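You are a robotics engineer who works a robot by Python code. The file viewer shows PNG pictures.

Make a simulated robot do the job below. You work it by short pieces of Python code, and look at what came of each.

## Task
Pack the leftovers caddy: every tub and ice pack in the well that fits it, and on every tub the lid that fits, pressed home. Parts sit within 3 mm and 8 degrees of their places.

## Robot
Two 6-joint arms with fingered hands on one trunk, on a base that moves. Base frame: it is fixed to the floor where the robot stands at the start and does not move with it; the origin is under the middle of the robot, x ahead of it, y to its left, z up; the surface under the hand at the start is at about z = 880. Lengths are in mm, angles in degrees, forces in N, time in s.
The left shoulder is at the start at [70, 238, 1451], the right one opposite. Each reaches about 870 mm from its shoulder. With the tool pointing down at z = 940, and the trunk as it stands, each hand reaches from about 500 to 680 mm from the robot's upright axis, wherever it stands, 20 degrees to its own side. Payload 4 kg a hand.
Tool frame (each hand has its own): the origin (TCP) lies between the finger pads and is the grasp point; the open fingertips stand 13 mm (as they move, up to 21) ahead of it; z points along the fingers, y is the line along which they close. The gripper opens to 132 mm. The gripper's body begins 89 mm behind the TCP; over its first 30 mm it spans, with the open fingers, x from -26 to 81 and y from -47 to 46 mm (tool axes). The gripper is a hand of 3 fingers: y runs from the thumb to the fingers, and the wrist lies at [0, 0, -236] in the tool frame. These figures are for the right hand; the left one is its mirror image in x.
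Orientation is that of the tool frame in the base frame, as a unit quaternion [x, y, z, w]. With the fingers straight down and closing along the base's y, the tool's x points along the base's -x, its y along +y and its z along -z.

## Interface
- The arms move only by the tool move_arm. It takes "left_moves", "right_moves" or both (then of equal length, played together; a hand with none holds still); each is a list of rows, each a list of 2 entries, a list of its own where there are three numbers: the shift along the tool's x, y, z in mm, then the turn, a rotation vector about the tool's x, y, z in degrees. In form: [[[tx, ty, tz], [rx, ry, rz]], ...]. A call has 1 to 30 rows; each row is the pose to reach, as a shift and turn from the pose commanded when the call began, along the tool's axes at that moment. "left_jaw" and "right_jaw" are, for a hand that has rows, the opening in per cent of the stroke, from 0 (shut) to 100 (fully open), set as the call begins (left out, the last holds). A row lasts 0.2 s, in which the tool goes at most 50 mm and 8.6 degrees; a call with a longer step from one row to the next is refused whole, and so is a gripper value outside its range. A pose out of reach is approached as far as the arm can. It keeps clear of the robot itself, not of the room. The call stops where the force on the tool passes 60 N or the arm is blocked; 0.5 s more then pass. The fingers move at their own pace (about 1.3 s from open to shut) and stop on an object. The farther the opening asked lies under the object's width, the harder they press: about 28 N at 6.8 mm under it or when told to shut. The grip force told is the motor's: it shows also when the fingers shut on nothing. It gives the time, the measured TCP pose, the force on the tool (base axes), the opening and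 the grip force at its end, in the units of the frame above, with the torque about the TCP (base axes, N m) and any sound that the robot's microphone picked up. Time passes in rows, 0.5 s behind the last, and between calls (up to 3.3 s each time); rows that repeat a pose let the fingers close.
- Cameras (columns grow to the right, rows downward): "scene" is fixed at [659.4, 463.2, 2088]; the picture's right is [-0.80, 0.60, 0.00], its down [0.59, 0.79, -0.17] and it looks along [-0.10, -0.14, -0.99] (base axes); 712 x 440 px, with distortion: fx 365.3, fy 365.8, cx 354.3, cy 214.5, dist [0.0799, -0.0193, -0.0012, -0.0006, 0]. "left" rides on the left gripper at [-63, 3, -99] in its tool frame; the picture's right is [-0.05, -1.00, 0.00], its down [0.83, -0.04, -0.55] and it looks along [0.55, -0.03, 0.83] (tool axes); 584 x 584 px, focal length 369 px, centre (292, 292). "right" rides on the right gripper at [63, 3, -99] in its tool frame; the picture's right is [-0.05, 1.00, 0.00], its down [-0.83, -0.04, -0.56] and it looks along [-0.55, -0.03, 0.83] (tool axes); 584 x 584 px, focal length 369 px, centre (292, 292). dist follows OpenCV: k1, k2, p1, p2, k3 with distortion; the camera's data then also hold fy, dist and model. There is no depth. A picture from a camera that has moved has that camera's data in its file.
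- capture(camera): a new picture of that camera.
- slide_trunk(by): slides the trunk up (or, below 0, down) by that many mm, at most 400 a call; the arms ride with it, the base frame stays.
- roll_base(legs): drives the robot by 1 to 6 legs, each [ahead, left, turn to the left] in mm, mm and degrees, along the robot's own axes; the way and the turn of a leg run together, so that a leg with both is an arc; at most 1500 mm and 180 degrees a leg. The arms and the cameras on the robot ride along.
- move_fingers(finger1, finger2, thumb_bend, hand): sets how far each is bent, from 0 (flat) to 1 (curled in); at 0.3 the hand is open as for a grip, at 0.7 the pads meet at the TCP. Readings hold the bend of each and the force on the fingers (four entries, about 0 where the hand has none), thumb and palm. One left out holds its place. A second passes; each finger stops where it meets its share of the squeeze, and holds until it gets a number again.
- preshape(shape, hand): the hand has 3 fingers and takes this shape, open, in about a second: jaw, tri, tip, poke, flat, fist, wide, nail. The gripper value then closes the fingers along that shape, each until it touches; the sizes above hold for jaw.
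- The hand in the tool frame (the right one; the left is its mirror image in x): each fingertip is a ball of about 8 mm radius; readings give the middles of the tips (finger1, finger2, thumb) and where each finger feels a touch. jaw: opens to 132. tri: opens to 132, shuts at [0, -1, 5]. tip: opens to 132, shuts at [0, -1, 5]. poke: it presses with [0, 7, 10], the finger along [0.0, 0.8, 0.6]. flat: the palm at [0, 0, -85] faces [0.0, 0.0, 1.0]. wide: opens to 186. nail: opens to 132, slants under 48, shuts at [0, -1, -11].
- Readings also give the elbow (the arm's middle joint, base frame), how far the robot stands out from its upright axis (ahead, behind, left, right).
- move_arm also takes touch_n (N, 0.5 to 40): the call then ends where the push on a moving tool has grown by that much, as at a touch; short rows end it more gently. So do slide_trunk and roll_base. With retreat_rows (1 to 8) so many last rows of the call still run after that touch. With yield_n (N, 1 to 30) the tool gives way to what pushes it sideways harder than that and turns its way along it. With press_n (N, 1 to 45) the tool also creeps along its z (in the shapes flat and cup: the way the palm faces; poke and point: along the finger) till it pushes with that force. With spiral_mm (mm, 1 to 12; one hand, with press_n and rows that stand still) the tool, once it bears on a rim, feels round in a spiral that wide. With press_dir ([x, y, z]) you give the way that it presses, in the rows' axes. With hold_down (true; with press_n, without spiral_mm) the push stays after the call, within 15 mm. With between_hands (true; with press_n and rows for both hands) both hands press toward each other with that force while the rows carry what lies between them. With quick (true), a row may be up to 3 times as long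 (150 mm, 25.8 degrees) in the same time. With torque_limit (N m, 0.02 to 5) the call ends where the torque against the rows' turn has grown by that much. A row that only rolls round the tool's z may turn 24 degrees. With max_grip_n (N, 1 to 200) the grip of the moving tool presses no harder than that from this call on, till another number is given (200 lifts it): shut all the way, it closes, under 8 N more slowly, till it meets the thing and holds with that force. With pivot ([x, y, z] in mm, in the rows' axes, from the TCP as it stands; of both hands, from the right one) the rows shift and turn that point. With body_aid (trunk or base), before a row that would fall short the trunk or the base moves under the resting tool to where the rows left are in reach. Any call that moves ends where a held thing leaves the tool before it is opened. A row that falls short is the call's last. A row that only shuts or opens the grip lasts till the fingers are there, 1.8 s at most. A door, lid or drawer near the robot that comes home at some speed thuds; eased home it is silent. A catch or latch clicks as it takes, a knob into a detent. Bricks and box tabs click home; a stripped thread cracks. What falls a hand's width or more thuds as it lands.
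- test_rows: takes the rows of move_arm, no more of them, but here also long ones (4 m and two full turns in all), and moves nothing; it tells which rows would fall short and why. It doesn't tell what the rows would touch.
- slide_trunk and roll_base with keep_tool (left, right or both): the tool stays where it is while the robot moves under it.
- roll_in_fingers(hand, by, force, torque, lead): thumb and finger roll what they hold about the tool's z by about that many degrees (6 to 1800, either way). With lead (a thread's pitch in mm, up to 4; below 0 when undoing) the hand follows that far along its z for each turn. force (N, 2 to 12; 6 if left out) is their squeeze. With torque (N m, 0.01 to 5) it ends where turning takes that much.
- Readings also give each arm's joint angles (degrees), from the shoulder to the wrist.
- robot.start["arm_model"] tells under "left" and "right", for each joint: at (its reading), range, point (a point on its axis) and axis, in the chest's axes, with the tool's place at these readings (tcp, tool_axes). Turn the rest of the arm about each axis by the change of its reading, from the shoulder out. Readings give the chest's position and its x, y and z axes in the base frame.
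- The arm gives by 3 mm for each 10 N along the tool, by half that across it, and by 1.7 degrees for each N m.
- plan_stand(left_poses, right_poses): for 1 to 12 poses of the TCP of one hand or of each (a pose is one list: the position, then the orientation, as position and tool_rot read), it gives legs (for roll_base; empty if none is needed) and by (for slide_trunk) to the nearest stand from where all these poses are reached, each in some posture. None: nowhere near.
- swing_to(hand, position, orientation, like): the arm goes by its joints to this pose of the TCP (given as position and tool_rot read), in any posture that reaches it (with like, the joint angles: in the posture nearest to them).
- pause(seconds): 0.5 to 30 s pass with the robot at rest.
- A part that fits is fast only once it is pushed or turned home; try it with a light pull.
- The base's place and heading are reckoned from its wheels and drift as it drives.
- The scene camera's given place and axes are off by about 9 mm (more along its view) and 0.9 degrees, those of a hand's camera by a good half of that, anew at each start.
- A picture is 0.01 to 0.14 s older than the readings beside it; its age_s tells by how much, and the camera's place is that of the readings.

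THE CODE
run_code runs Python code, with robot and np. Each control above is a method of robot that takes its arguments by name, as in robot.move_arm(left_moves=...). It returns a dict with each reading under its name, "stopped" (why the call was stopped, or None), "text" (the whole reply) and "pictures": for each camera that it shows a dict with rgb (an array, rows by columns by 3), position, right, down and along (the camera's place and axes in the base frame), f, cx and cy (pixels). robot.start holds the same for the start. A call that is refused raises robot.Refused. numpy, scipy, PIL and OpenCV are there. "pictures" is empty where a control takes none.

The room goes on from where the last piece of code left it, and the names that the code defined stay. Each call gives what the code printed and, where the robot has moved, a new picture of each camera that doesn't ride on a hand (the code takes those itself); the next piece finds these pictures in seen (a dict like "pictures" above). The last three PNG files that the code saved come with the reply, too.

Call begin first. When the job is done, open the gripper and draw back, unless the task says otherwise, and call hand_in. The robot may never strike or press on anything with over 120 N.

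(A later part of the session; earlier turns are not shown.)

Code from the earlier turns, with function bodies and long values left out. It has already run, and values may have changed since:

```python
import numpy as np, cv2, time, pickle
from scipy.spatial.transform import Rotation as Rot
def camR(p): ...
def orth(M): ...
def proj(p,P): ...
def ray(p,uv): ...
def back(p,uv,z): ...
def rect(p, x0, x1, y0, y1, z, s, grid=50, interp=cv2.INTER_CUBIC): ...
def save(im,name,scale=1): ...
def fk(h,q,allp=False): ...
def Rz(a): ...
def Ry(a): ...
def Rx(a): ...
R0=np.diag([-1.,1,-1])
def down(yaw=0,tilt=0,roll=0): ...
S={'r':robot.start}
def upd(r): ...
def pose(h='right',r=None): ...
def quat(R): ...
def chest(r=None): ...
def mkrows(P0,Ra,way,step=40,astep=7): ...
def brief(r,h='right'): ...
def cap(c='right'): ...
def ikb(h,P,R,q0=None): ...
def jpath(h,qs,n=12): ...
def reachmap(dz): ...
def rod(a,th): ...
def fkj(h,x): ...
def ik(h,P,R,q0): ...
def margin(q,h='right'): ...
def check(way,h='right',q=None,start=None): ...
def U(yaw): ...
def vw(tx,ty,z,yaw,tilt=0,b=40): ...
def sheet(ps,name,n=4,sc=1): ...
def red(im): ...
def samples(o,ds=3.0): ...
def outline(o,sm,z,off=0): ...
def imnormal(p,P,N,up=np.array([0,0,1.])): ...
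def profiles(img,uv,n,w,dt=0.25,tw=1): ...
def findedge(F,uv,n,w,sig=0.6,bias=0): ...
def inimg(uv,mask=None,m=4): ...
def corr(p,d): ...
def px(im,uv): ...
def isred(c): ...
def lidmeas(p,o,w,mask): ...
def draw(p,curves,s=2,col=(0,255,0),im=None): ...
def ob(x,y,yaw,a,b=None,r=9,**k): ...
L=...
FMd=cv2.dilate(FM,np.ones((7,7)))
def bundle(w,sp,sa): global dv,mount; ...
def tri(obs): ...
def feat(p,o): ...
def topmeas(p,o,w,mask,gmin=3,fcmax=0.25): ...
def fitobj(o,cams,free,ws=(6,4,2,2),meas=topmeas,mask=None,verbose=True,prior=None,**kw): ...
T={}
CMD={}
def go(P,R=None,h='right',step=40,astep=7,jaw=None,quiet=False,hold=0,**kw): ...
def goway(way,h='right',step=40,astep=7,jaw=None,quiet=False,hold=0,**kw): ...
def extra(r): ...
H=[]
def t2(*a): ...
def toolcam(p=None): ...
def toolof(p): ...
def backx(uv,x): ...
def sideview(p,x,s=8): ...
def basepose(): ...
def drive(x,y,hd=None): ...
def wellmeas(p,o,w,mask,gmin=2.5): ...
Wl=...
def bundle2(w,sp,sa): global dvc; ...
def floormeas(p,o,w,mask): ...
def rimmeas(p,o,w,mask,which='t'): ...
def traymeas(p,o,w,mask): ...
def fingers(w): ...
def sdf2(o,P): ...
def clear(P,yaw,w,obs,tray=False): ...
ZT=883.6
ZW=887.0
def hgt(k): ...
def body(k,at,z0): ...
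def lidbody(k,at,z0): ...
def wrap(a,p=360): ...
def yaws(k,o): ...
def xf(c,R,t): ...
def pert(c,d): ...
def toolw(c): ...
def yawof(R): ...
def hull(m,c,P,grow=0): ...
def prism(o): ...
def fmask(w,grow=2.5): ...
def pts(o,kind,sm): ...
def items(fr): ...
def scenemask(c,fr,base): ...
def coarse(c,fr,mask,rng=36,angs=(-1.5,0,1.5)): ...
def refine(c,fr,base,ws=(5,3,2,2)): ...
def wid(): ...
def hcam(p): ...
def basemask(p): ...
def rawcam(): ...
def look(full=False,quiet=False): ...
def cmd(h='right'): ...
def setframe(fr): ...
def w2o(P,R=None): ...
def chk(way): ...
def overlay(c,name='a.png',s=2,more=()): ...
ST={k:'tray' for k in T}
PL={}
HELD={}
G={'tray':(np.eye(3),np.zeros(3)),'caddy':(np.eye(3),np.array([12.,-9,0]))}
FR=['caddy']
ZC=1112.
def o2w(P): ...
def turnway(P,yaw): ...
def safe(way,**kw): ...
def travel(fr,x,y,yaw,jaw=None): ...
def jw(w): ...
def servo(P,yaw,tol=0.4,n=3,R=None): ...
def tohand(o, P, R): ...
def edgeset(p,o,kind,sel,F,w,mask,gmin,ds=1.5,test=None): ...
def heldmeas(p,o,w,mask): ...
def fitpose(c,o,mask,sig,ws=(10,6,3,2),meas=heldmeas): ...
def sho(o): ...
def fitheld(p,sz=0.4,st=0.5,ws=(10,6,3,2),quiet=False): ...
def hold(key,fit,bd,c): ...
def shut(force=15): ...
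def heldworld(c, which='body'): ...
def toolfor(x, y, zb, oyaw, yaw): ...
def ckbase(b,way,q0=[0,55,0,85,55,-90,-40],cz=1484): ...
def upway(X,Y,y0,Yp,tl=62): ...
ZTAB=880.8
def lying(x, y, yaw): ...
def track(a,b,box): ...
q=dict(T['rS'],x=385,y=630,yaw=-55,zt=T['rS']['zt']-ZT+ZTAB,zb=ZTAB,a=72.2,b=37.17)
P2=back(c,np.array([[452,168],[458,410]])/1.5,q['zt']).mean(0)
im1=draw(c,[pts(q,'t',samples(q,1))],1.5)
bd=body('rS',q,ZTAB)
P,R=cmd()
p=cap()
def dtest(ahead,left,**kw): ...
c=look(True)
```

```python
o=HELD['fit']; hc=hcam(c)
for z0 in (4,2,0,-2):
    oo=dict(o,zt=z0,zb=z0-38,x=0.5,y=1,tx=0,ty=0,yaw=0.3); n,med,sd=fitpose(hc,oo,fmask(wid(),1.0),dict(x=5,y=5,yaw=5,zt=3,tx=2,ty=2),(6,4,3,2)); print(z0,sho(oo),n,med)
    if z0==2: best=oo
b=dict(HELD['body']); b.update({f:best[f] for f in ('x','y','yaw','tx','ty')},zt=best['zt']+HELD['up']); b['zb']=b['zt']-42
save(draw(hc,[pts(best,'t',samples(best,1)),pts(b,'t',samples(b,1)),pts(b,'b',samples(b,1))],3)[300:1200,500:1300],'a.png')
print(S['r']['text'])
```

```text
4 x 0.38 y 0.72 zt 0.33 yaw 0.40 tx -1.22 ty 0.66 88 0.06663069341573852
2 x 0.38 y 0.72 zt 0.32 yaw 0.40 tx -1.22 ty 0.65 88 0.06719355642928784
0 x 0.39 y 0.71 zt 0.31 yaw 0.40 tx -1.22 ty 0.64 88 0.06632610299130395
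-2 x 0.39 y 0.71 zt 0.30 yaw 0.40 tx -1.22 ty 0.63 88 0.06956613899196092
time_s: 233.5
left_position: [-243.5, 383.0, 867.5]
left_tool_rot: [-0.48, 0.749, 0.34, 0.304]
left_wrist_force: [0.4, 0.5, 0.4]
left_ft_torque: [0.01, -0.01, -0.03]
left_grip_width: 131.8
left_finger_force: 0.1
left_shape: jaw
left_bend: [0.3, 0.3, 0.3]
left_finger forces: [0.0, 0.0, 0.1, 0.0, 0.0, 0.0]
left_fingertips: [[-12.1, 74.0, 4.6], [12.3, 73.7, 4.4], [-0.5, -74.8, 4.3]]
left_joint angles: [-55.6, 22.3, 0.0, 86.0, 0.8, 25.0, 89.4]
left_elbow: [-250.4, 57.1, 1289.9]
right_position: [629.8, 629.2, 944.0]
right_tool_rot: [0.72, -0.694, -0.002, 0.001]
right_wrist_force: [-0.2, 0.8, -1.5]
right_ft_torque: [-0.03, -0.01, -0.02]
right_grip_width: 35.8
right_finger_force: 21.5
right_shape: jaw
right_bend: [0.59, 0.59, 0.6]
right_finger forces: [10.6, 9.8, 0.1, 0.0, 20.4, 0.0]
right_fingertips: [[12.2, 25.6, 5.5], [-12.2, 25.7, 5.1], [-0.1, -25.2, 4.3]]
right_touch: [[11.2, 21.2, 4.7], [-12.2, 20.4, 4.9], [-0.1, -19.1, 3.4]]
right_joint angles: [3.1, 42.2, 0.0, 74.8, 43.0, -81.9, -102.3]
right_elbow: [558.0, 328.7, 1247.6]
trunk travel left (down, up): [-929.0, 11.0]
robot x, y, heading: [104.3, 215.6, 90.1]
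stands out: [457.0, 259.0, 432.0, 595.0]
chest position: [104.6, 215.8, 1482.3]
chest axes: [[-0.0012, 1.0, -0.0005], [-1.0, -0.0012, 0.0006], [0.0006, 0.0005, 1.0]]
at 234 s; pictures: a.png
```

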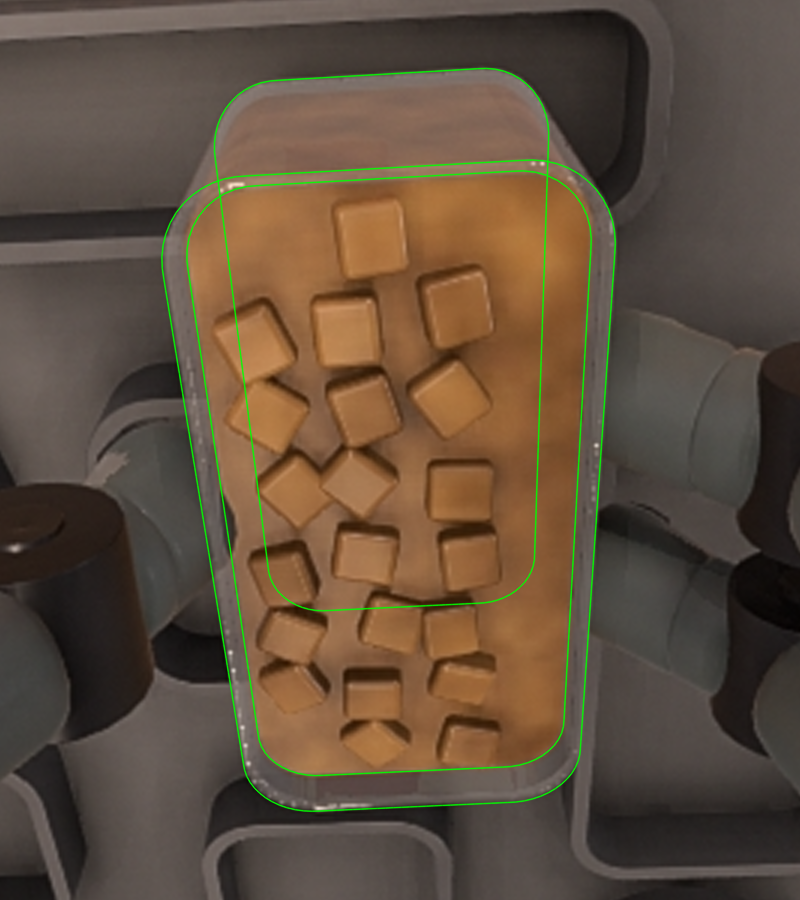

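```python
HELD['fit'].update(best)
def fh(): 
    p=cap(); o=HELD['fit']; n,med=fitheld(p,sz=3,st=2,ws=(8,5,3,2),quiet=True); print('    held',sho(o),'n %d med %.2f'%(n,med),S['r']['right_grip_width'],S['r']['right_finger forces'],'t',S['r']['time_s'])
fh()
P,R=cmd(); go(P+[0,0,8],R,step=10,hold=1,quiet=True); fh()
P,R=cmd()
for d in ([0,50,0],[-50,50,0],[0,50,0]):
    go(P+d,R,step=25,hold=1,quiet=True); print('arm',d); fh()
r=upd(robot.roll_base(legs=[[40,0,0]])); CMD.clear(); print('drive 40 ahead',r['robot x, y, heading']); fh()
```

```text
held x 0.41 y 0.72 zt 0.30 yaw 0.40 tx -1.30 ty 0.66 n 88 med 0.08 35.8 [10.6, 9.8, 0.1, 0.0, 20.4, 0.0] t 233.5
    held x 0.38 y 0.72 zt 0.31 yaw 0.40 tx -1.36 ty 0.64 n 88 med 0.06 35.8 [10.5, 9.8, 0.1, 0.1, 20.5, 0.0] t 234.4
arm [0, 50, 0]
    held x 0.42 y 0.66 zt 0.28 yaw 0.39 tx -1.27 ty 0.75 n 88 med 0.08 35.7 [10.6, 9.7, 0.0, 0.0, 20.3, 0.0] t 235.4
arm [-50, 50, 0]
    held x 0.46 y 0.67 zt 0.23 yaw 0.39 tx -1.28 ty 0.71 n 88 med 0.09 35.7 [10.6, 9.8, 0.0, 0.0, 20.3, 0.1] t 236.4
arm [0, 50, 0]
    held x 0.45 y 0.66 zt 0.24 yaw 0.40 tx -1.27 ty 0.74 n 88 med 0.09 35.7 [10.6, 9.8, 0.0, 0.1, 20.4, 0.1] t 237.5
drive 40 ahead [99.0, 255.0, 90.0]
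    held x 0.52 y -0.23 zt 0.10 yaw 0.30 tx -0.27 ty 1.53 n 86 med 0.08 35.0 [9.9, 10.2, 0.0, 0.0, 20.2, 0.0] t 238.9
at 239 s; pictures: scene
```

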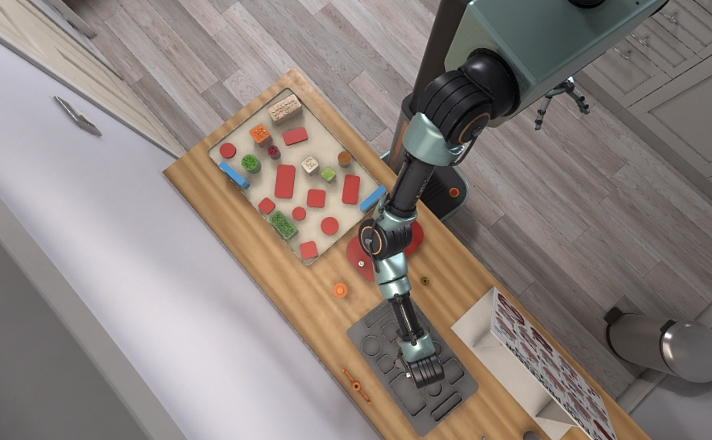

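```python
c=look(True); w_=Wl['rS']
def align(x,y,zb,oyaw,yaw,tol=0.3,n=5,**kw):
    for i in range(n):
        P,R=toolfor(x,y,zb,oyaw,yaw); safe([(P,R)],quiet=True,step=15,astep=4,hold=2); c=look(quiet=True)
        if not c['good']: overlay(c); raise RuntimeError('localisation')
        nn,med=fitheld(c,sz=1,st=1,ws=(5,3,2),quiet=True); B,ya,up=heldworld(c); e=B-[x,y,zb]; ey=0 if HELD['body']['round'] else wrap(ya-oyaw,90)
        print('  align err',e,'yaw %.2f'%ey,'tilt',np.degrees(up[:2]),'fit',nn,'%.2f'%med)
        if np.hypot(*e[:2])<tol and abs(ey)<0.3 and np.abs(np.degrees(up[:2])).max()<0.6: break
    return c
fh()
print(chk([toolfor(w_['x'],w_['y'],906,w_['yaw'],93),toolfor(w_['x'],w_['y'],886,w_['yaw'],93)]))
c=align(w_['x'],w_['y'],913,w_['yaw'],93,n=1)
c=align(w_['x'],w_['y'],904,w_['yaw'],93,n=6); overlay(c)
```

```text
look n 295 med 0.08 sd 0.05 tool [618.85 730.8  948.39] yaw 92.85 tilt [-0.25 -0.15] shift [-1.13 -0.34 -0.2 ] -0.00 
    held x 0.54 y -0.23 zt 0.11 yaw 0.30 tx -0.17 ty 1.58 n 85 med 0.07 35.0 [9.9, 10.2, 0.0, 0.0, 20.2, 0.0] t 238.9
[(34, [26, 33, 49, 30, -79, -113]), (28, [28, 32, 43, 29, -75, -115])]
  align err [ 0.21 -1.62  2.09] yaw 0.05 tilt [ 0.18 -0.09] fit 85 0.07
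  align err [-0.15  1.09 -2.1 ] yaw 0.06 tilt [ 0.14 -0.09] fit 85 0.08
  align err [-0.24 -1.84  0.61] yaw 0.04 tilt [-0.2   0.24] fit 85 0.07
  align err [0.48 0.3  0.33] yaw 0.06 tilt [-0.07 -0.39] fit 85 0.08
  align err [-0.11  0.46  1.  ] yaw -0.46 tilt [0.24 0.08] fit 85 0.07
  align err [ 0.57 -0.88 -0.62] yaw 0.40 tilt [-0.26 -0.02] fit 85 0.07
  align err [-0.4   0.73 -0.48] yaw -0.10 tilt [-0.26 -0.  ] fit 85 0.06
at 245 s; pictures: scene, a.png
```

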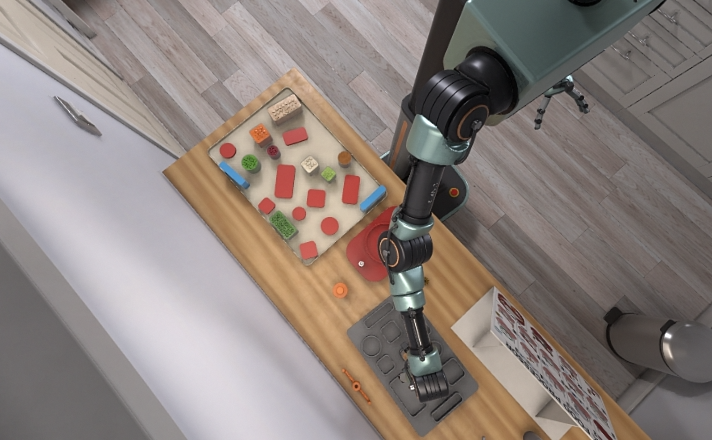

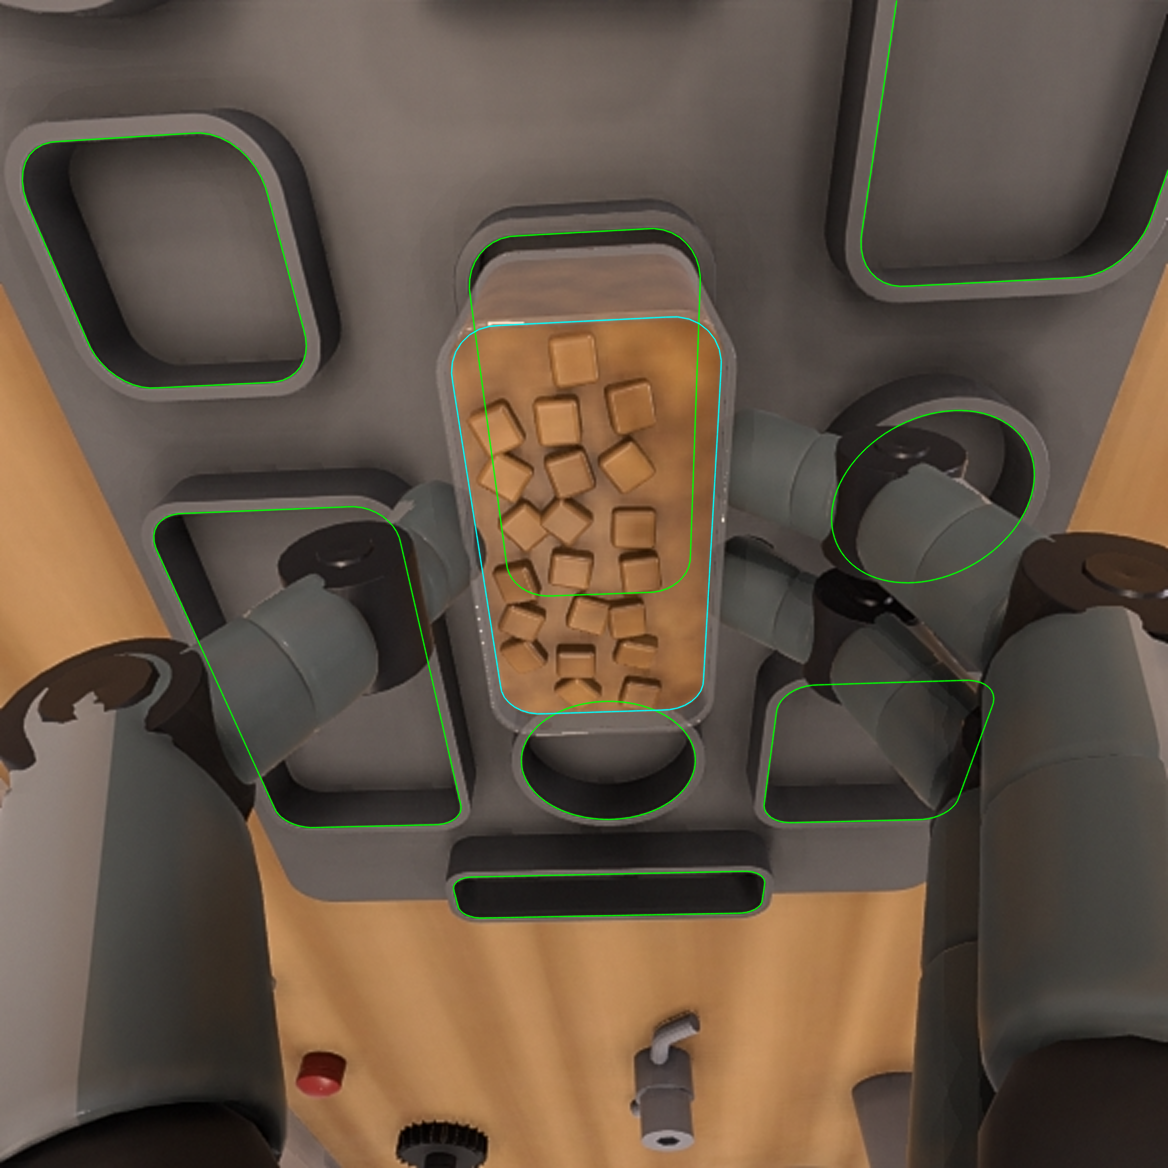

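```python
def where():
    c=look(quiet=True); P,R=toolw(c); return P,np.degrees(Rot.from_matrix(R@down(93).T).as_rotvec())
P0,a0_=where(); print(P0,a0_)
for i in range(2):
    upd(robot.pause(seconds=1)); P,a=where(); print('pause',P-P0,a-a0_)
z=[[0,0,0],[0,0,0]]
for i in range(3):
    upd(robot.move_arm(right_moves=[z,z])); P,a=where(); print('zero',P-P0,a-a0_)
for d in ([0.5,0,0],[0.5,0,0],[-0.5,0,0],[-0.5,0,0],[0,0.5,0],[0,-0.5,0],[0,0,-1],[0,0,1]):
    row=[d,[0,0,0]]; upd(robot.move_arm(right_moves=[row,row,row])); P,a=where(); print(d,down(93).T@(P-P0),a-a0_)
```

```text
[629.88 770.81 941.17] [ 1.52 -0.03 -0.34]
pause [-0.07  0.   -0.14] [-0.02 -0.01  0.  ]
pause [ 0.  -0.  -0.1] [-0.03 -0.01  0.  ]
zero [ 0.01  0.01 -0.09] [-0.02 -0.01  0.  ]
zero [-0.02 -0.   -0.11] [-0.02 -0.01  0.  ]
zero [-0.01  0.   -0.1 ] [-0.02 -0.01  0.  ]
[0.5, 0, 0] [-0.    0.02  0.11] [-0.02 -0.01  0.  ]
[0.5, 0, 0] [ 1.63  0.05 -0.3 ] [-0.04 -0.02 -0.  ]
[-0.5, 0, 0] [ 0.47 -0.46 -0.47] [-0.02  0.    0.  ]
[-0.5, 0, 0] [ 0.33 -0.21 -1.  ] [-0.02  0.01  0.  ]
[0, 0.5, 0] [-0.44  0.8  -1.04] [-0.02  0.02  0.01]
[0, -0.5, 0] [ 0.23  0.12 -0.48] [-0.04  0.03  0.01]
[0, 0, -1] [ 0.38  0.27 -2.  ] [-0.04  0.01  0.  ]
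[0, 0, 1] [-0.6  -0.2  -1.16] [ 0.02 -0.    0.01]
at 254 s; pictures: scene
```

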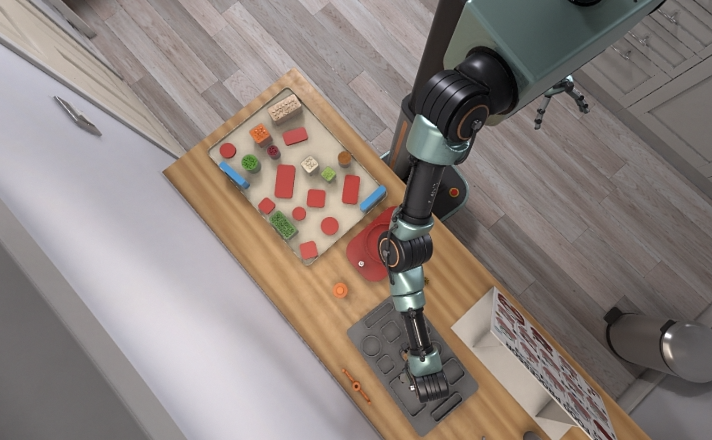

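```python
lib12 = r'''
def rel(d,n=1,hold=1,jaw=None,**kw):
    # pure shift, world axes, in n rows
    P,R=cmd(); t=R.T@np.array(d,float); rows=[[(t*(i+1)/n).round(4).tolist(),[0,0,0]] for i in range(n)]; rows+=[rows[-1]]*hold
    if jaw is not None: kw['right_jaw']=jaw
    r=upd(robot.move_arm(right_moves=rows,**kw)); r['bad']=bool(r['stopped'] or 'out of reach' in r['text'])
    if r['bad'] or 'press_n' in kw: CMD.clear()
    else: CMD['right']=(P+d,R)
    if 'out of reach' in r['text'] or 'heard' in r['text']: extra(r)
    return r
def meas(sz=1):
    c=look(quiet=True)
    if not c['good']: overlay(c); raise RuntimeError('localisation')
    nn,med=fitheld(c,sz=sz,st=1,ws=(5,3,2),quiet=True)
    if nn<25 or med>0.45: overlay(c); raise RuntimeError('held fit %d %.2f'%(nn,med))
    return (c,)+heldworld(c)
def align(x,y,zb,oyaw,yaw,n=4):
    tgt=np.array([x,y,zb]); rnd=HELD['body']['round']
    for i in range(5):
        P,R=toolfor(x,y,zb,oyaw,yaw); safe([(P,R)],quiet=True,step=15,astep=4,hold=1); c,B,ya,up=meas()
        ey=0 if rnd else wrap(ya-oyaw,90); tl=np.degrees(up[:2]); print('  align',B-tgt,'yaw %.2f'%ey,'tilt',tl)
        if abs(ey)<(0.25 if HELD['body']['a']>70 else 0.45) and np.abs(tl).max()<0.5: break
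    # e: estimate of the error of the commanded pose
    e=B-tgt; w=1
    for i in range(n-1):
        d=-e+np.array([0,0,0.6*(-1)**i]); rel(d); e=e+d; c,B,ya,up=meas(); w+=1; e=e+(B-tgt-e)/w; print('  sample',B-tgt,'mean',e)
    return c,e
def lower(e,zb,zend,touch=4,step=1.0):
    # go from the hover (commanded error e) down to zend in one call
    P,R=cmd(); n=int(np.ceil((zb+e[2]-zend)/step)); n=min(n,26); rows=[]
    for i in range(n+1):
        d=np.array([-e[0],-e[1],-(zb+e[2]-zend)*i/n]); rows.append([(R.T@d).round(4).tolist(),[0,0,0]])
    r=upd(robot.move_arm(right_moves=rows+[rows[-1]],touch_n=touch)); CMD.clear()
    print('  lower: stopped',bool(r['stopped']),'F',r['right_wrist_force'],'T',r['right_ft_torque'],[l for l in r['text'].split('\n') if 'heard' in l])
    return r
'''
open('lib12.py','w').write(lib12); exec(lib12)
c,e=align(w_['x'],w_['y'],904,w_['yaw'],93)
r=lower(e,904,884); c,B,ya,up=meas(); print(B-[w_['x'],w_['y'],ZW],ya,np.degrees(up[:2]),sho(HELD['fit'])); overlay(c)
```

```text
align [-0.81  0.26  0.46] yaw -0.11 tilt [ 0.43 -0.08]
  sample [-0.2  -0.4  -0.28] mean [-0.1  -0.2   0.16]
  sample [ 0.52 -0.91 -0.79] mean [ 0.17 -0.3  -0.66]
  sample [-0.24 -0.43 -0.19] mean [-0.06 -0.11  0.4 ]
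  lower: stopped True F [-0.7, -0.4, 0.5] T [-0.04, 0.05, 0.0] []
[-0.33 -0.67  0.42] 92.83384396362445 [ 0.2  -0.03] x 0.54 y 0.21 zt 0.05 yaw 0.14 tx -0.47 ty 1.27
at 261 s; pictures: scene, a.png
```

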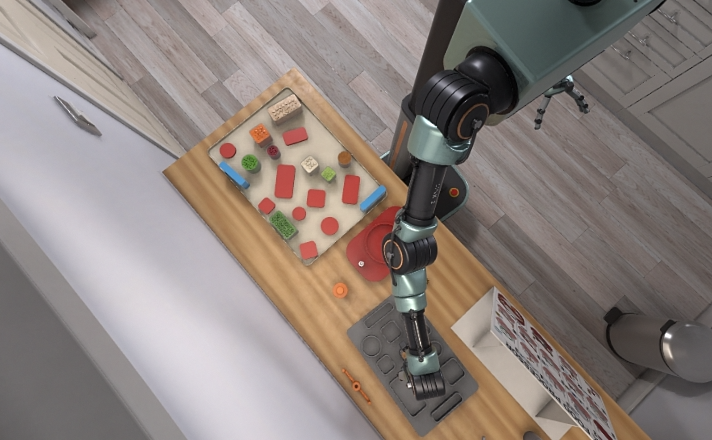

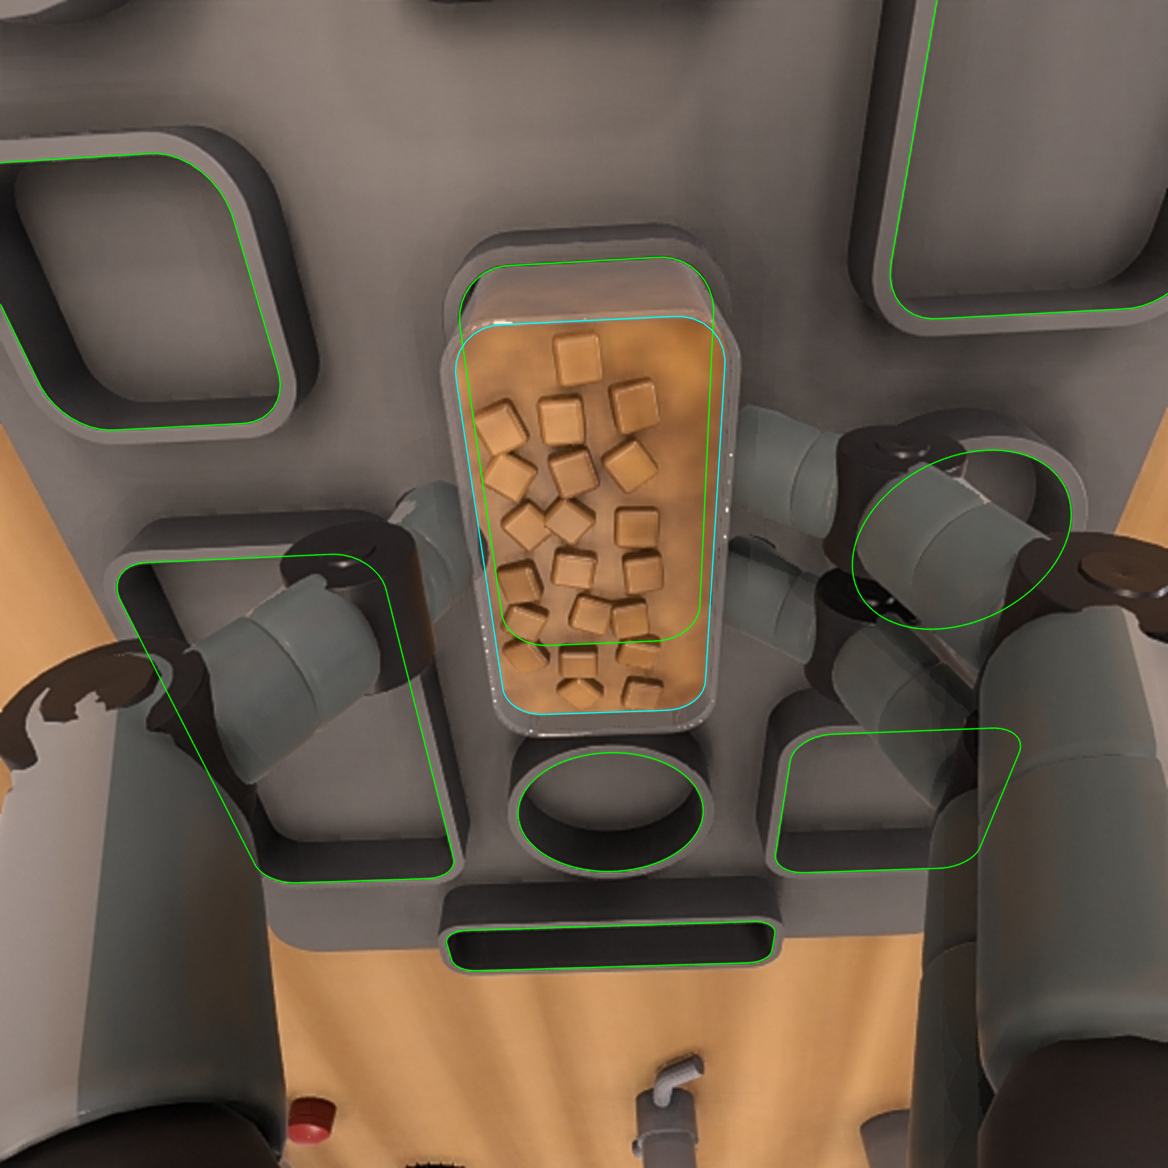

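```python
def regrip(dz,force):
    rel([0,0,0],jaw=jw(50),hold=2); rel([0,0,-dz],n=3); r=rel([0,0,0],jaw=0,max_grip_n=force,hold=3)
    HELD['fit']['zt']+=dz; HELD['fit']['zb']+=dz; HELD['fit'].update(tx=0,ty=0); fh()
regrip(8,22)
rel([0,0,32],n=6); fh()
def dt(a,l,**kw):
    r=upd(robot.roll_base(legs=[[a,l,0]],**kw)); CMD.clear(); print('drive',a,l,kw,r['robot x, y, heading'],r['stopped']); fh(); return HELD['fit']['zt']
for a,l in ((80,0),(-80,0),(0,50),(0,-50)):
    if dt(a,l)<2: break
```

```text
held x 0.58 y 0.81 zt 9.57 yaw 0.24 tx -1.36 ty 1.32 n 82 med 0.06 35.9 [10.3, 10.4, 0.1, 0.0, 20.7, 0.0] t 265.3
    held x 0.59 y 0.83 zt 9.55 yaw 0.23 tx -1.50 ty 1.37 n 82 med 0.08 35.9 [10.4, 10.3, 0.0, 0.0, 20.7, 0.0] t 266.9
drive 80 0 {} [104.6, 330.4, 90.3] None
    held x 0.38 y 0.82 zt 9.57 yaw 0.24 tx -1.42 ty 1.21 n 82 med 0.08 35.9 [10.5, 10.4, 0.0, 0.1, 20.6, 0.1] t 268.6
drive -80 0 {} [106.6, 254.8, 89.8] None
    held x 0.33 y 0.82 zt 9.59 yaw 0.25 tx -1.56 ty 1.04 n 82 med 0.10 35.9 [10.5, 10.3, 0.0, 0.1, 20.7, 0.0] t 270.2
drive 0 50 {} [56.0, 253.7, 89.9] None
    held x -0.04 y 0.59 zt 9.71 yaw 0.34 tx -1.27 ty 0.95 n 81 med 0.17 35.9 [11.2, 9.8, 0.0, 0.0, 21.0, 0.1] t 271.8
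drive 0 -50 {} [97.9, 254.3, 90.0] None
    held x 0.73 y 0.56 zt 9.55 yaw 0.31 tx -1.22 ty 1.76 n 82 med 0.06 35.8 [11.1, 9.7, 0.0, 0.1, 20.9, 0.0] t 273.3
at 273 s; pictures: scene
```

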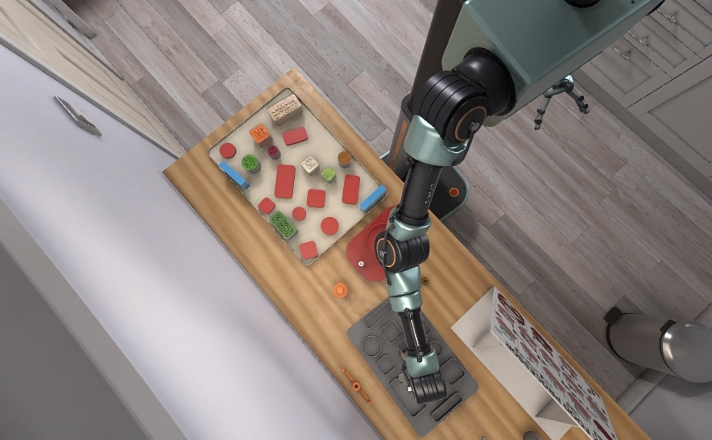

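```python
print(cmd()[0])
for a,l,kw in ((-150,0,{}),(300,0,{}),(-300,0,dict(touch_n=20))):
    if dt(a,l,**kw)<6: break
print(cmd()[0])
```

```text
[632.14 767.46 945.8 ]
drive -150 0 {} [99.3, 109.1, 89.7] None
    held x 0.75 y 0.56 zt 9.55 yaw 0.32 tx -1.27 ty 1.80 n 82 med 0.07 35.8 [11.0, 9.8, 0.0, 0.0, 20.9, 0.0] t 275.2
drive 300 0 {} [103.0, 392.7, 88.9] None
    held x 0.73 y 0.26 zt 9.50 yaw 0.23 tx -0.70 ty 1.52 n 81 med 0.12 35.9 [10.8, 10.8, 0.0, 0.0, 21.6, 0.0] t 277.8
drive -300 0 {'touch_n': 20} [102.5, 93.7, 89.0] None
    held x 0.33 y 0.27 zt 9.65 yaw 0.25 tx -0.90 ty 1.15 n 83 med 0.11 35.9 [10.7, 10.8, 0.0, 0.0, 21.6, 0.1] t 284.3
[638.24 600.39 948.24]
at 284 s; pictures: scene
```

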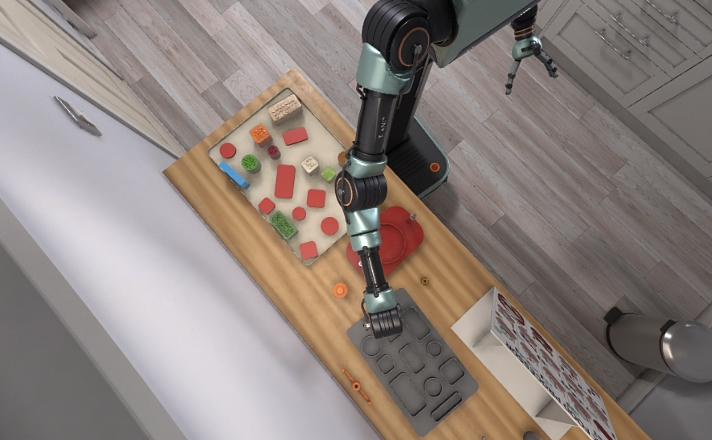

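```python
dt(35,0); c=look(True)
for a,l,kw in ((0,220,dict(touch_n=20)),(0,-220,dict(touch_n=20))):
    if dt(a,l,**kw)<6: break
print(cmd()[0])
```

```text
drive 35 0 {} [100.3, 129.8, 89.1] None
    held x 0.35 y 0.26 zt 9.62 yaw 0.27 tx -0.90 ty 1.13 n 83 med 0.10 35.9 [10.9, 10.8, 0.1, 0.0, 21.7, 0.0] t 285.8
look n 379 med 0.08 sd 0.06 tool [632.45 640.27 946.06] yaw 92.35 tilt [-0.69  1.21] shift [-3.51  1.81 -0.05] 0.59 
drive 0 220 {'touch_n': 20} [-107.7, 132.9, 89.1] None
    held x 0.76 y 0.27 zt 9.35 yaw 0.26 tx -1.04 ty 1.37 n 82 med 0.14 35.9 [10.7, 10.8, 0.1, 0.1, 21.6, 0.1] t 290.5
drive 0 -220 {'touch_n': 20} [109.8, 126.0, 89.0] None
    held x 0.65 y 0.26 zt 9.58 yaw 0.24 tx -0.91 ty 1.48 n 82 med 0.07 35.9 [10.7, 10.8, 0.0, 0.0, 21.6, 0.0] t 295.3
[643.52 633.34 948.05]
at 295 s; pictures: scene
```

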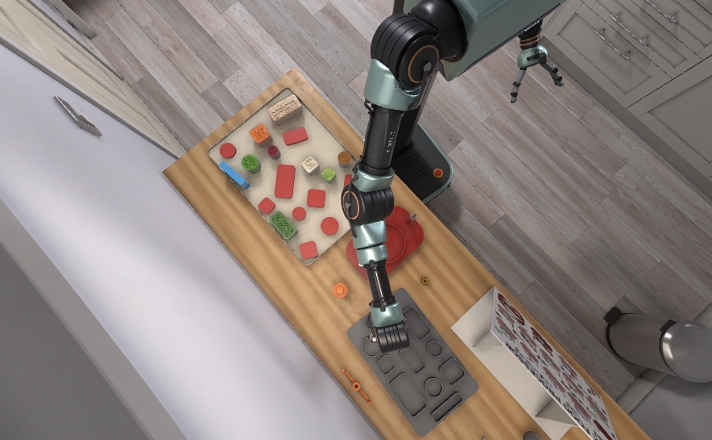

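```python
c=look(True); P=cmd()[0]; d=np.array([w_['x'],w_['y']])-P[:2]; dt(float(d[1]),float(-d[0]),touch_n=20); c=look(True)
c,e=align(w_['x'],w_['y'],904,w_['yaw'],93)
r=lower(e,904,884); c,B,ya,up=meas(); print(B-[w_['x'],w_['y'],ZW],ya,np.degrees(up[:2]),sho(HELD['fit']))
def release(k,extra_open=7):
    c,B,ya,up=meas(); b=HELD['body']; FOOD[k]=dict(HELD['fit'],up=HELD['up'])
    r=rel([0,0,0],jaw=jw(b['b']+extra_open),hold=2); print('  opened',r['right_grip_width'],r['right_finger forces'])
    PL[k]=body(k,dict(x=B[0],y=B[1],yaw=ya),ZW); ST[k]='caddy'; HELD.clear()
    r=rel([0,0,55],n=8,touch_n=6)
    if r['bad']: raise RuntimeError('retreat')
    return checktub(k)
def foodof(k):
    o=dict(FOOD[k]); p=PL[k]; o.update(x=p['x'],y=p['y'],yaw=p['yaw'],zt=p['zt']-o['up'],zb=ZW,tx=0,ty=0); return o
def checktub(k,c=None):
    c=c or look(quiet=True); o=foodof(k); z0=o['zt']; n,med,sd=fitpose(c,o,fmask(wid()),dict(x=3,y=3,yaw=3,zt=0.5),ws=(5,3,2))
    PL[k].update(x=o['x'],y=o['y'],yaw=o['yaw']); w=Wl[k]
    print('  seated',k,'dx %.2f dy %.2f dz %.2f dyaw %.2f'%(o['x']-w['x'],o['y']-w['y'],o['zt']-z0,0 if o['round'] else wrap(o['yaw']-w['yaw'],90)),'n',n,'med %.2f'%med)
    return c,o
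FOOD={}
if B[2]<ZW+2:
    c,o=release('rS'); overlay(c,more=[pts(o,'t',samples(o,1))])
```

```text
look n 393 med 0.08 sd 0.06 tool [638.59 636.81 947.18] yaw 92.23 tilt [-0.71  1.35] shift [-4.93  3.47 -0.87] 0.18 
drive 133.72534252176786 7.899901521933771 {'touch_n': 20} [106.4, 259.5, 88.6] None
    held x 0.66 y 0.26 zt 9.60 yaw 0.23 tx -0.83 ty 1.49 n 82 med 0.06 35.9 [10.7, 10.7, 0.0, 0.1, 21.6, 0.0] t 298.7
look n 235 med 0.08 sd 0.05 tool [630.81 766.67 947.72] yaw 92.03 tilt [-0.62  1.34] shift [-0.68  3.66 -0.63] 0.11 
  align [-0.7   0.06 -1.08] yaw -0.27 tilt [-0.15  0.15]
  align [ 0.42 -0.25  0.01] yaw 0.23 tilt [ 0.28 -0.05]
  sample [ 0.45 -0.4   0.04] mean [ 0.23 -0.2   0.32]
  sample [ 0.38 -0.37 -0.47] mean [ 0.13 -0.12 -0.56]
  sample [-0.32  1.45  1.18] mean [-0.08  0.36  0.75]
  lower: stopped True F [0.8, -0.6, 1.6] T [0.01, -0.01, 0.0] []
[0.06 0.49 0.23] 93.30683223040607 [0.21 0.02] x 0.71 y 0.21 zt 9.74 yaw 0.24 tx -0.82 ty 1.62
  opened 47.6 [0.0, 0.0, 0.0, 0.1, 0.1, 0.0]
  seated rS dx 0.13 dy 0.39 dz 1.05 dyaw 0.27 n 134 med 0.07
at 311 s; pictures: scene, a.png
```

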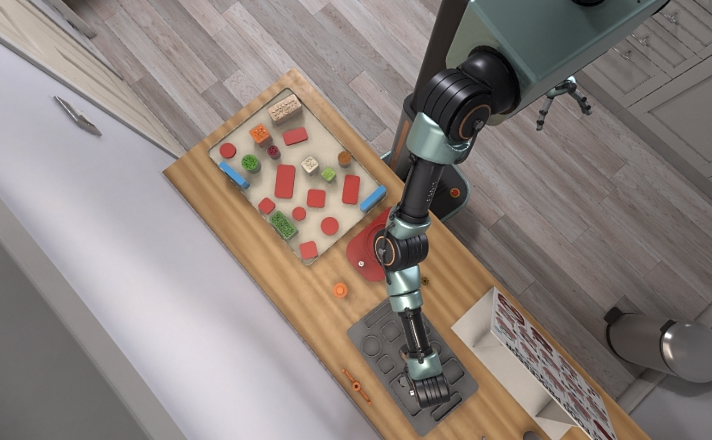

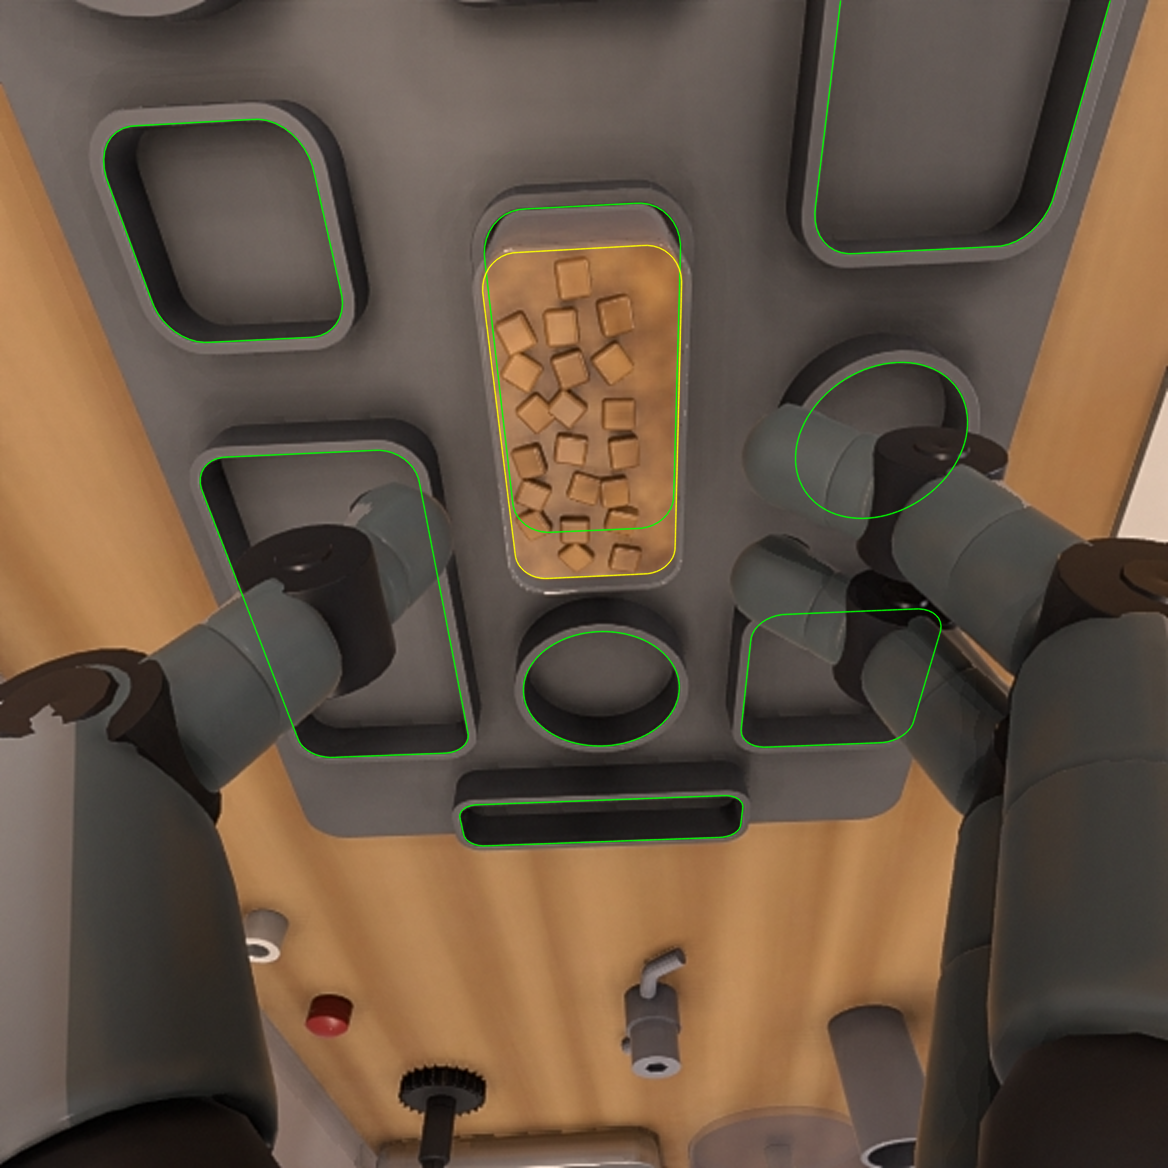

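```python
Xs=[]
for h_ in H[:2]:
    ct,n,med,sd=refine(h_,'tray',FMd) if False else (h_,0,0,0)
    cc=coarse(h_,'caddy',FMd); _pl=dict(PL); PL.clear(); cc,n,med,sd=refine(cc,'caddy',FMd); PL.update(_pl)
    a=yawof(toolw(h_)[1])-yawof(toolw(cc)[1]); t=h_['position']-Rz(a)@cc['position']; t[2]=0; print(n,med,sd,a,Rz(a)@[599,451,0]+t,Rz(a)@[630,770,0]+t); Xs.append((a,t))
XT=(Rz(np.mean([a for a,_ in Xs])),np.mean([t for _,t in Xs],0))   # tray = XT(caddy)
order=['cS','sM','cM','sS','rM','sL','rL','cL','i1','i2']
onT={k:body(k,T[k],ZT) for k in order}; inW={'rS':PL['rS']}
for k in order:
    o=onT.pop(k); obs=dict(onT); obs.update({'L'+j:L[j] for j in L}); z=o['zt']-14
    print(k,'pick',[(round(y),float(clear([o['x'],o['y'],z],y,o['b']+12,obs,True)[0])) for y in yaws(k,o)][::1 if k[0]!='c' else 2])
    o=body(k,Wl[k],ZW); z=o['zt']-14
    print('   place',[(round(y),float(clear([o['x'],o['y'],z],y,o['b']+6,inW)[0]),float(clear([o['x'],o['y'],z+8],y,o['b']+6,inW)[0])) for y in ([-87,-45,3,45,93] if k[0]=='c' else yaws(k,o))]); inW[k]=o
```

```text
599 0.09843396412683753 0.79063156387837 0.13577513636299443 [602.66 465.65   0.  ] [632.91 784.72   0.  ]
562 0.1604687255687704 1.3906484838214959 0.13021667170626472 [600.77 464.21   0.  ] [631.05 783.27   0.  ]
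cS pick [(-150, -11.9), (-120, 1.6), (-90, 1.3), (-60, 4.5), (-30, -0.9), (0, -6.9), (30, -3.6), (60, 11.9), (90, 3.4), (120, 8.4), (150, -10.5)]
   place [(-87, 1.0, 4.8), (-45, 5.1, 7.4), (3, 35.5, 35.5), (45, 18.0, 20.4), (93, 6.0, 8.8)]
sM pick [(8, -6.9), (98, 22.6), (-82, 17.5)]
   place [(3, 9.8, 13.4), (93, 46.0, 46.0), (-87, 47.3, 47.3)]
cM pick [(-150, 14.7), (-120, 5.8), (-90, -1.0), (-60, -1.0), (-30, 10.0), (0, 12.1), (30, 8.7), (60, 8.6), (90, 5.8), (120, 6.3), (150, 8.1)]
   place [(-87, 44.0, 44.0), (-45, 28.6, 29.5), (3, 12.4, 14.3), (45, 24.8, 25.8), (93, 44.2, 44.2)]
sS pick [(15, 14.4), (105, 17.5), (-75, 12.7)]
   place [(3, 33.2, 33.5), (93, 2.7, 6.3), (-87, 8.3, 11.2)]
rM pick [(98, 9.4), (-82, 8.5)]
   place [(93, 5.7, 7.7), (-87, -1.9, 1.9)]
sL pick [(3, 35.7), (93, 4.5), (-87, 10.5)]
   place [(3, 10.7, 12.4), (93, -0.4, 1.2), (-87, -1.7, 1.4)]
rL pick [(-2, 25.0)]
   place [(93, 0.3, 3.1), (-87, 10.7, 12.0)]
cL pick [(-150, 18.8), (-120, -0.1), (-90, -7.1), (-60, -7.0), (-30, 0.3), (0, 22.1), (30, 30.9), (60, 10.1), (90, -1.2), (120, -1.0), (150, 10.8)]
   place [(-87, 0.5, 2.2), (-45, 6.6, 7.3), (3, -3.7, -0.3), (45, 0.5, 2.4), (93, -3.2, 0.3)]
i1 pick [(105, 19.4), (-75, 18.3)]
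   place [(3, 0.4, 4.9)]
i2 pick [(9, 18.4)]
   place [(3, 6.0, 8.7)]
at 311 s; pictures: none, as the robot has not moved
```

```python
lib13 = r'''
def setframe(fr):
    if fr!=FR[0]:
        Rg,t=G[FR[0]]; Rx_,tx=XT
        G[fr]=(Rg@Rx_,Rg@tx+t) if fr=='caddy' else (Rg@Rx_.T,t-Rg@Rx_.T@tx)
    FR[0]=fr; CMD.clear()
def travel(fr,x,y,yaw,jaw=None,xmax=None):
    P,R=cmd()
    if P[2]<ZC-30: safe([([P[0],P[1],ZC-30],down(yawof(R)))],quiet=True,step=30)
    setframe(fr)
    Rg,t=G[fr]; yr=-max(530,max(x,xmax or 0)-165); xr=412 if yr>-580 else 402
    b=basepose(); Pc=o2w(np.r_[b[:2],0]+Rz(b[2])@[xr,yr,ZC])
    safe(turnway(Pc,yaw),quiet=True,jaw=jaw)
    Po=Rg@np.array([x,y,0])+t; hd=91+yawof(Rg@R0); B=Po-Rz(hd)@[xr,yr,0]
    for i in range(3):
        b=basepose()
        if np.hypot(*(b[:2]-B[:2]))<12: break
        r=drive(B[0],B[1],hd if abs(hd-b[2])>1.5 else None)
        if r['stopped']: raise RuntimeError('drive stopped')
    CMD.clear(); upd(robot.pause(seconds=0.5))
    c=look(True)
    if not c['good']: overlay(c); raise RuntimeError('localisation')
    return c
def lookok():
    c=look(quiet=True)
    if not c['good']: overlay(c); raise RuntimeError('localisation')
    return c
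def picktub(k,yaw,depth=14,force=22):
    o=T[k]; bd=body(k,o,ZT)
    travel('tray',o['x'],o['y'],yaw,jaw=jw(bd['b']+12),xmax=Wl[k]['x'])
    off=U(yaw+90)*(-(bd['a']/2+8-np.sqrt((bd['a']/2+8)**2-144))/2 if o['round'] else 0)
    safe([([o['x'],o['y'],bd['zt']+28]+off,down(yaw))],quiet=True,step=30,hold=1); c=lookok()
    fitpose(c,o,fmask(wid()),dict(x=2,y=2,yaw=2),ws=(6,4,2)); bd=body(k,o,ZT); P=np.array([o['x'],o['y'],bd['zt']-depth])+off
    safe([(P+[0,0,depth+18],down(yaw))],quiet=True,step=20,hold=1); c=lookok(); print('  hover err',cmd()[0]-P-[0,0,depth+18])
    r=rel(P-cmd()[0]+[0,0,0],n=8,touch_n=5)
    if r['bad']: raise RuntimeError('touched on the way down')
    c=lookok(); print('  at grip err',cmd()[0]-P)
    if k[0]!='i':
        n,med,sd=fitpose(c,o,fmask(wid()),dict(x=.3,y=.3,yaw=.3,a=.6,**({} if o['round'] else dict(b=.6))),ws=(4,3,2)); print('  shape',sho(o),'a %.2f b %.2f'%(o['a'],o['b']),n,'%.2f'%med)
    bd=body(k,o,ZT); shut(force); hold(k,o,bd,c); print('    pred',sho(HELD['fit'])); fitheld(cap(),sz=0.7,st=0.7,quiet=True); fh()
    rel([0,0,20],n=4); fh(); rel([0,0,955-ZT-20],n=4); fh(); return lookok()
def fh():
    p=cap(); o=HELD['fit']; n,med=fitheld(p,sz=2,st=1.5,ws=(8,5,3,2),quiet=True)
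    print('    held',sho(o),'n %d med %.2f'%(n,med),S['r']['right_grip_width'],S['r']['right_finger forces'][:2],S['r']['right_finger forces'][4]); return n,med
def slowto(x,y):
    P=cmd()[0]; d=Rz(-basepose()[2])@G[FR[0]][0]@np.array([x-P[0],y-P[1],0]); z0=HELD['fit']['zt']; w0=wid()
    r=upd(robot.roll_base(legs=[[float(d[0]),float(d[1]),0]],touch_n=8)); CMD.clear(); extra(r)
    print('  drove to',cmd()[0],'base',r['robot x, y, heading'])
    if r['stopped']: raise RuntimeError('drive stopped')
    n,med=fh()
    if abs(HELD['fit']['zt']-z0)>1.5 or med>0.4: overlay(rawcam()[1]); raise RuntimeError('slip?')
def carry(k,yaw,leg=0):
    w=Wl[k]
    if leg<1:
        safe(turnway(cmd()[0],yaw),quiet=True,hold=1); look(quiet=True); slowto(497,345)
    if leg<2:
        if abs(cmd()[0][0]-497)>8: slowto(497,cmd()[0][1])
        setframe('caddy'); slowto(497,545)
    if leg<3:
        if w['x']<600 and w['y']>700: slowto(565,660)
        slowto(w['x'],w['y'])
    c=look(True)
    if not c['good']: overlay(c); raise RuntimeError('localisation')
    if np.hypot(*(cmd()[0][:2]-[w['x'],w['y']]))>22: slowto(w['x'],w['y']); c=look(True)
    return c
def placetub(k,yaw):
    w=Wl[k]; P,R=toolfor(w['x'],w['y'],953,w['yaw'],yaw); safe([(P,R)],quiet=True,step=15,astep=4,hold=1); meas()
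    P,R=toolfor(w['x'],w['y'],920,w['yaw'],yaw); safe([(P,R)],quiet=True,step=6,hold=1,touch_n=5); meas()
    for i in range(3):
        c,e=align(w['x'],w['y'],904,w['yaw'],yaw)
        r=lower(e,904,884.5); c,B,ya,up=meas(); print('  down at',B-[w['x'],w['y'],ZW],'tilt',np.degrees(up[:2]))
        if B[2]<ZW+2: break
        rel([0,0,904-B[2]],n=2); meas()
    else: overlay(c); raise RuntimeError('not seated')
    c,o=release(k); overlay(c,more=[pts(o,'t',samples(o,1))],s=1.5)
'''
open('lib13.py','w').write(lib13); exec(lib13)
c=picktub('cS',60); overlay(c,s=1.5)
```

```text
base [95.8, -444.8, 88.6] stop None
look n 768 med 0.14 sd 0.14 tool [ 638.79  -17.43 1115.04] yaw 60.28 tilt [ 0.22 -0.12] shift [-3.58 -5.45 -2.12] 0.12 
  hover err [ 0.97  1.05 -0.14]
  at grip err [ 0.41  0.67 -0.51]
  shape x 633.25 y -9.31 zt 921.41 yaw 0.00 tx 0.00 ty 0.00 a 37.07 b 37.00 54 0.11
right P [635.4 -35.8 911.4] ypr [57.9   0.04  0.16] F [0.2, -0.2, 0.2] T [0.0, 0.04, 0.01] w 33.3 g 19.2 stop None
   fingers [8.4, 8.2, 0.0, 0.0, 16.3, 0.1] [[11.7, 24.2, 4.8], [-11.9, 24.2, 5.0], [0.8, -23.3, 4.3]]
    pred x -0.87 y 1.40 zt 10.31 yaw -59.80 tx -0.20 ty -0.03
    held x -0.48 y 1.75 zt 10.85 yaw -59.80 tx -0.72 ty -0.11 n 33 med 0.08 33.3 [8.4, 8.2] 16.3
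    held x -0.41 y 1.88 zt 10.84 yaw -59.80 tx -1.09 ty -0.26 n 27 med 0.04 33.4 [10.3, 9.9] 19.8
    held x 0.09 y 1.77 zt 10.33 yaw -59.80 tx -0.79 ty -0.27 n 23 med 0.06 33.4 [10.4, 10.0] 19.8
at 328 s; pictures: scene, a.png
```

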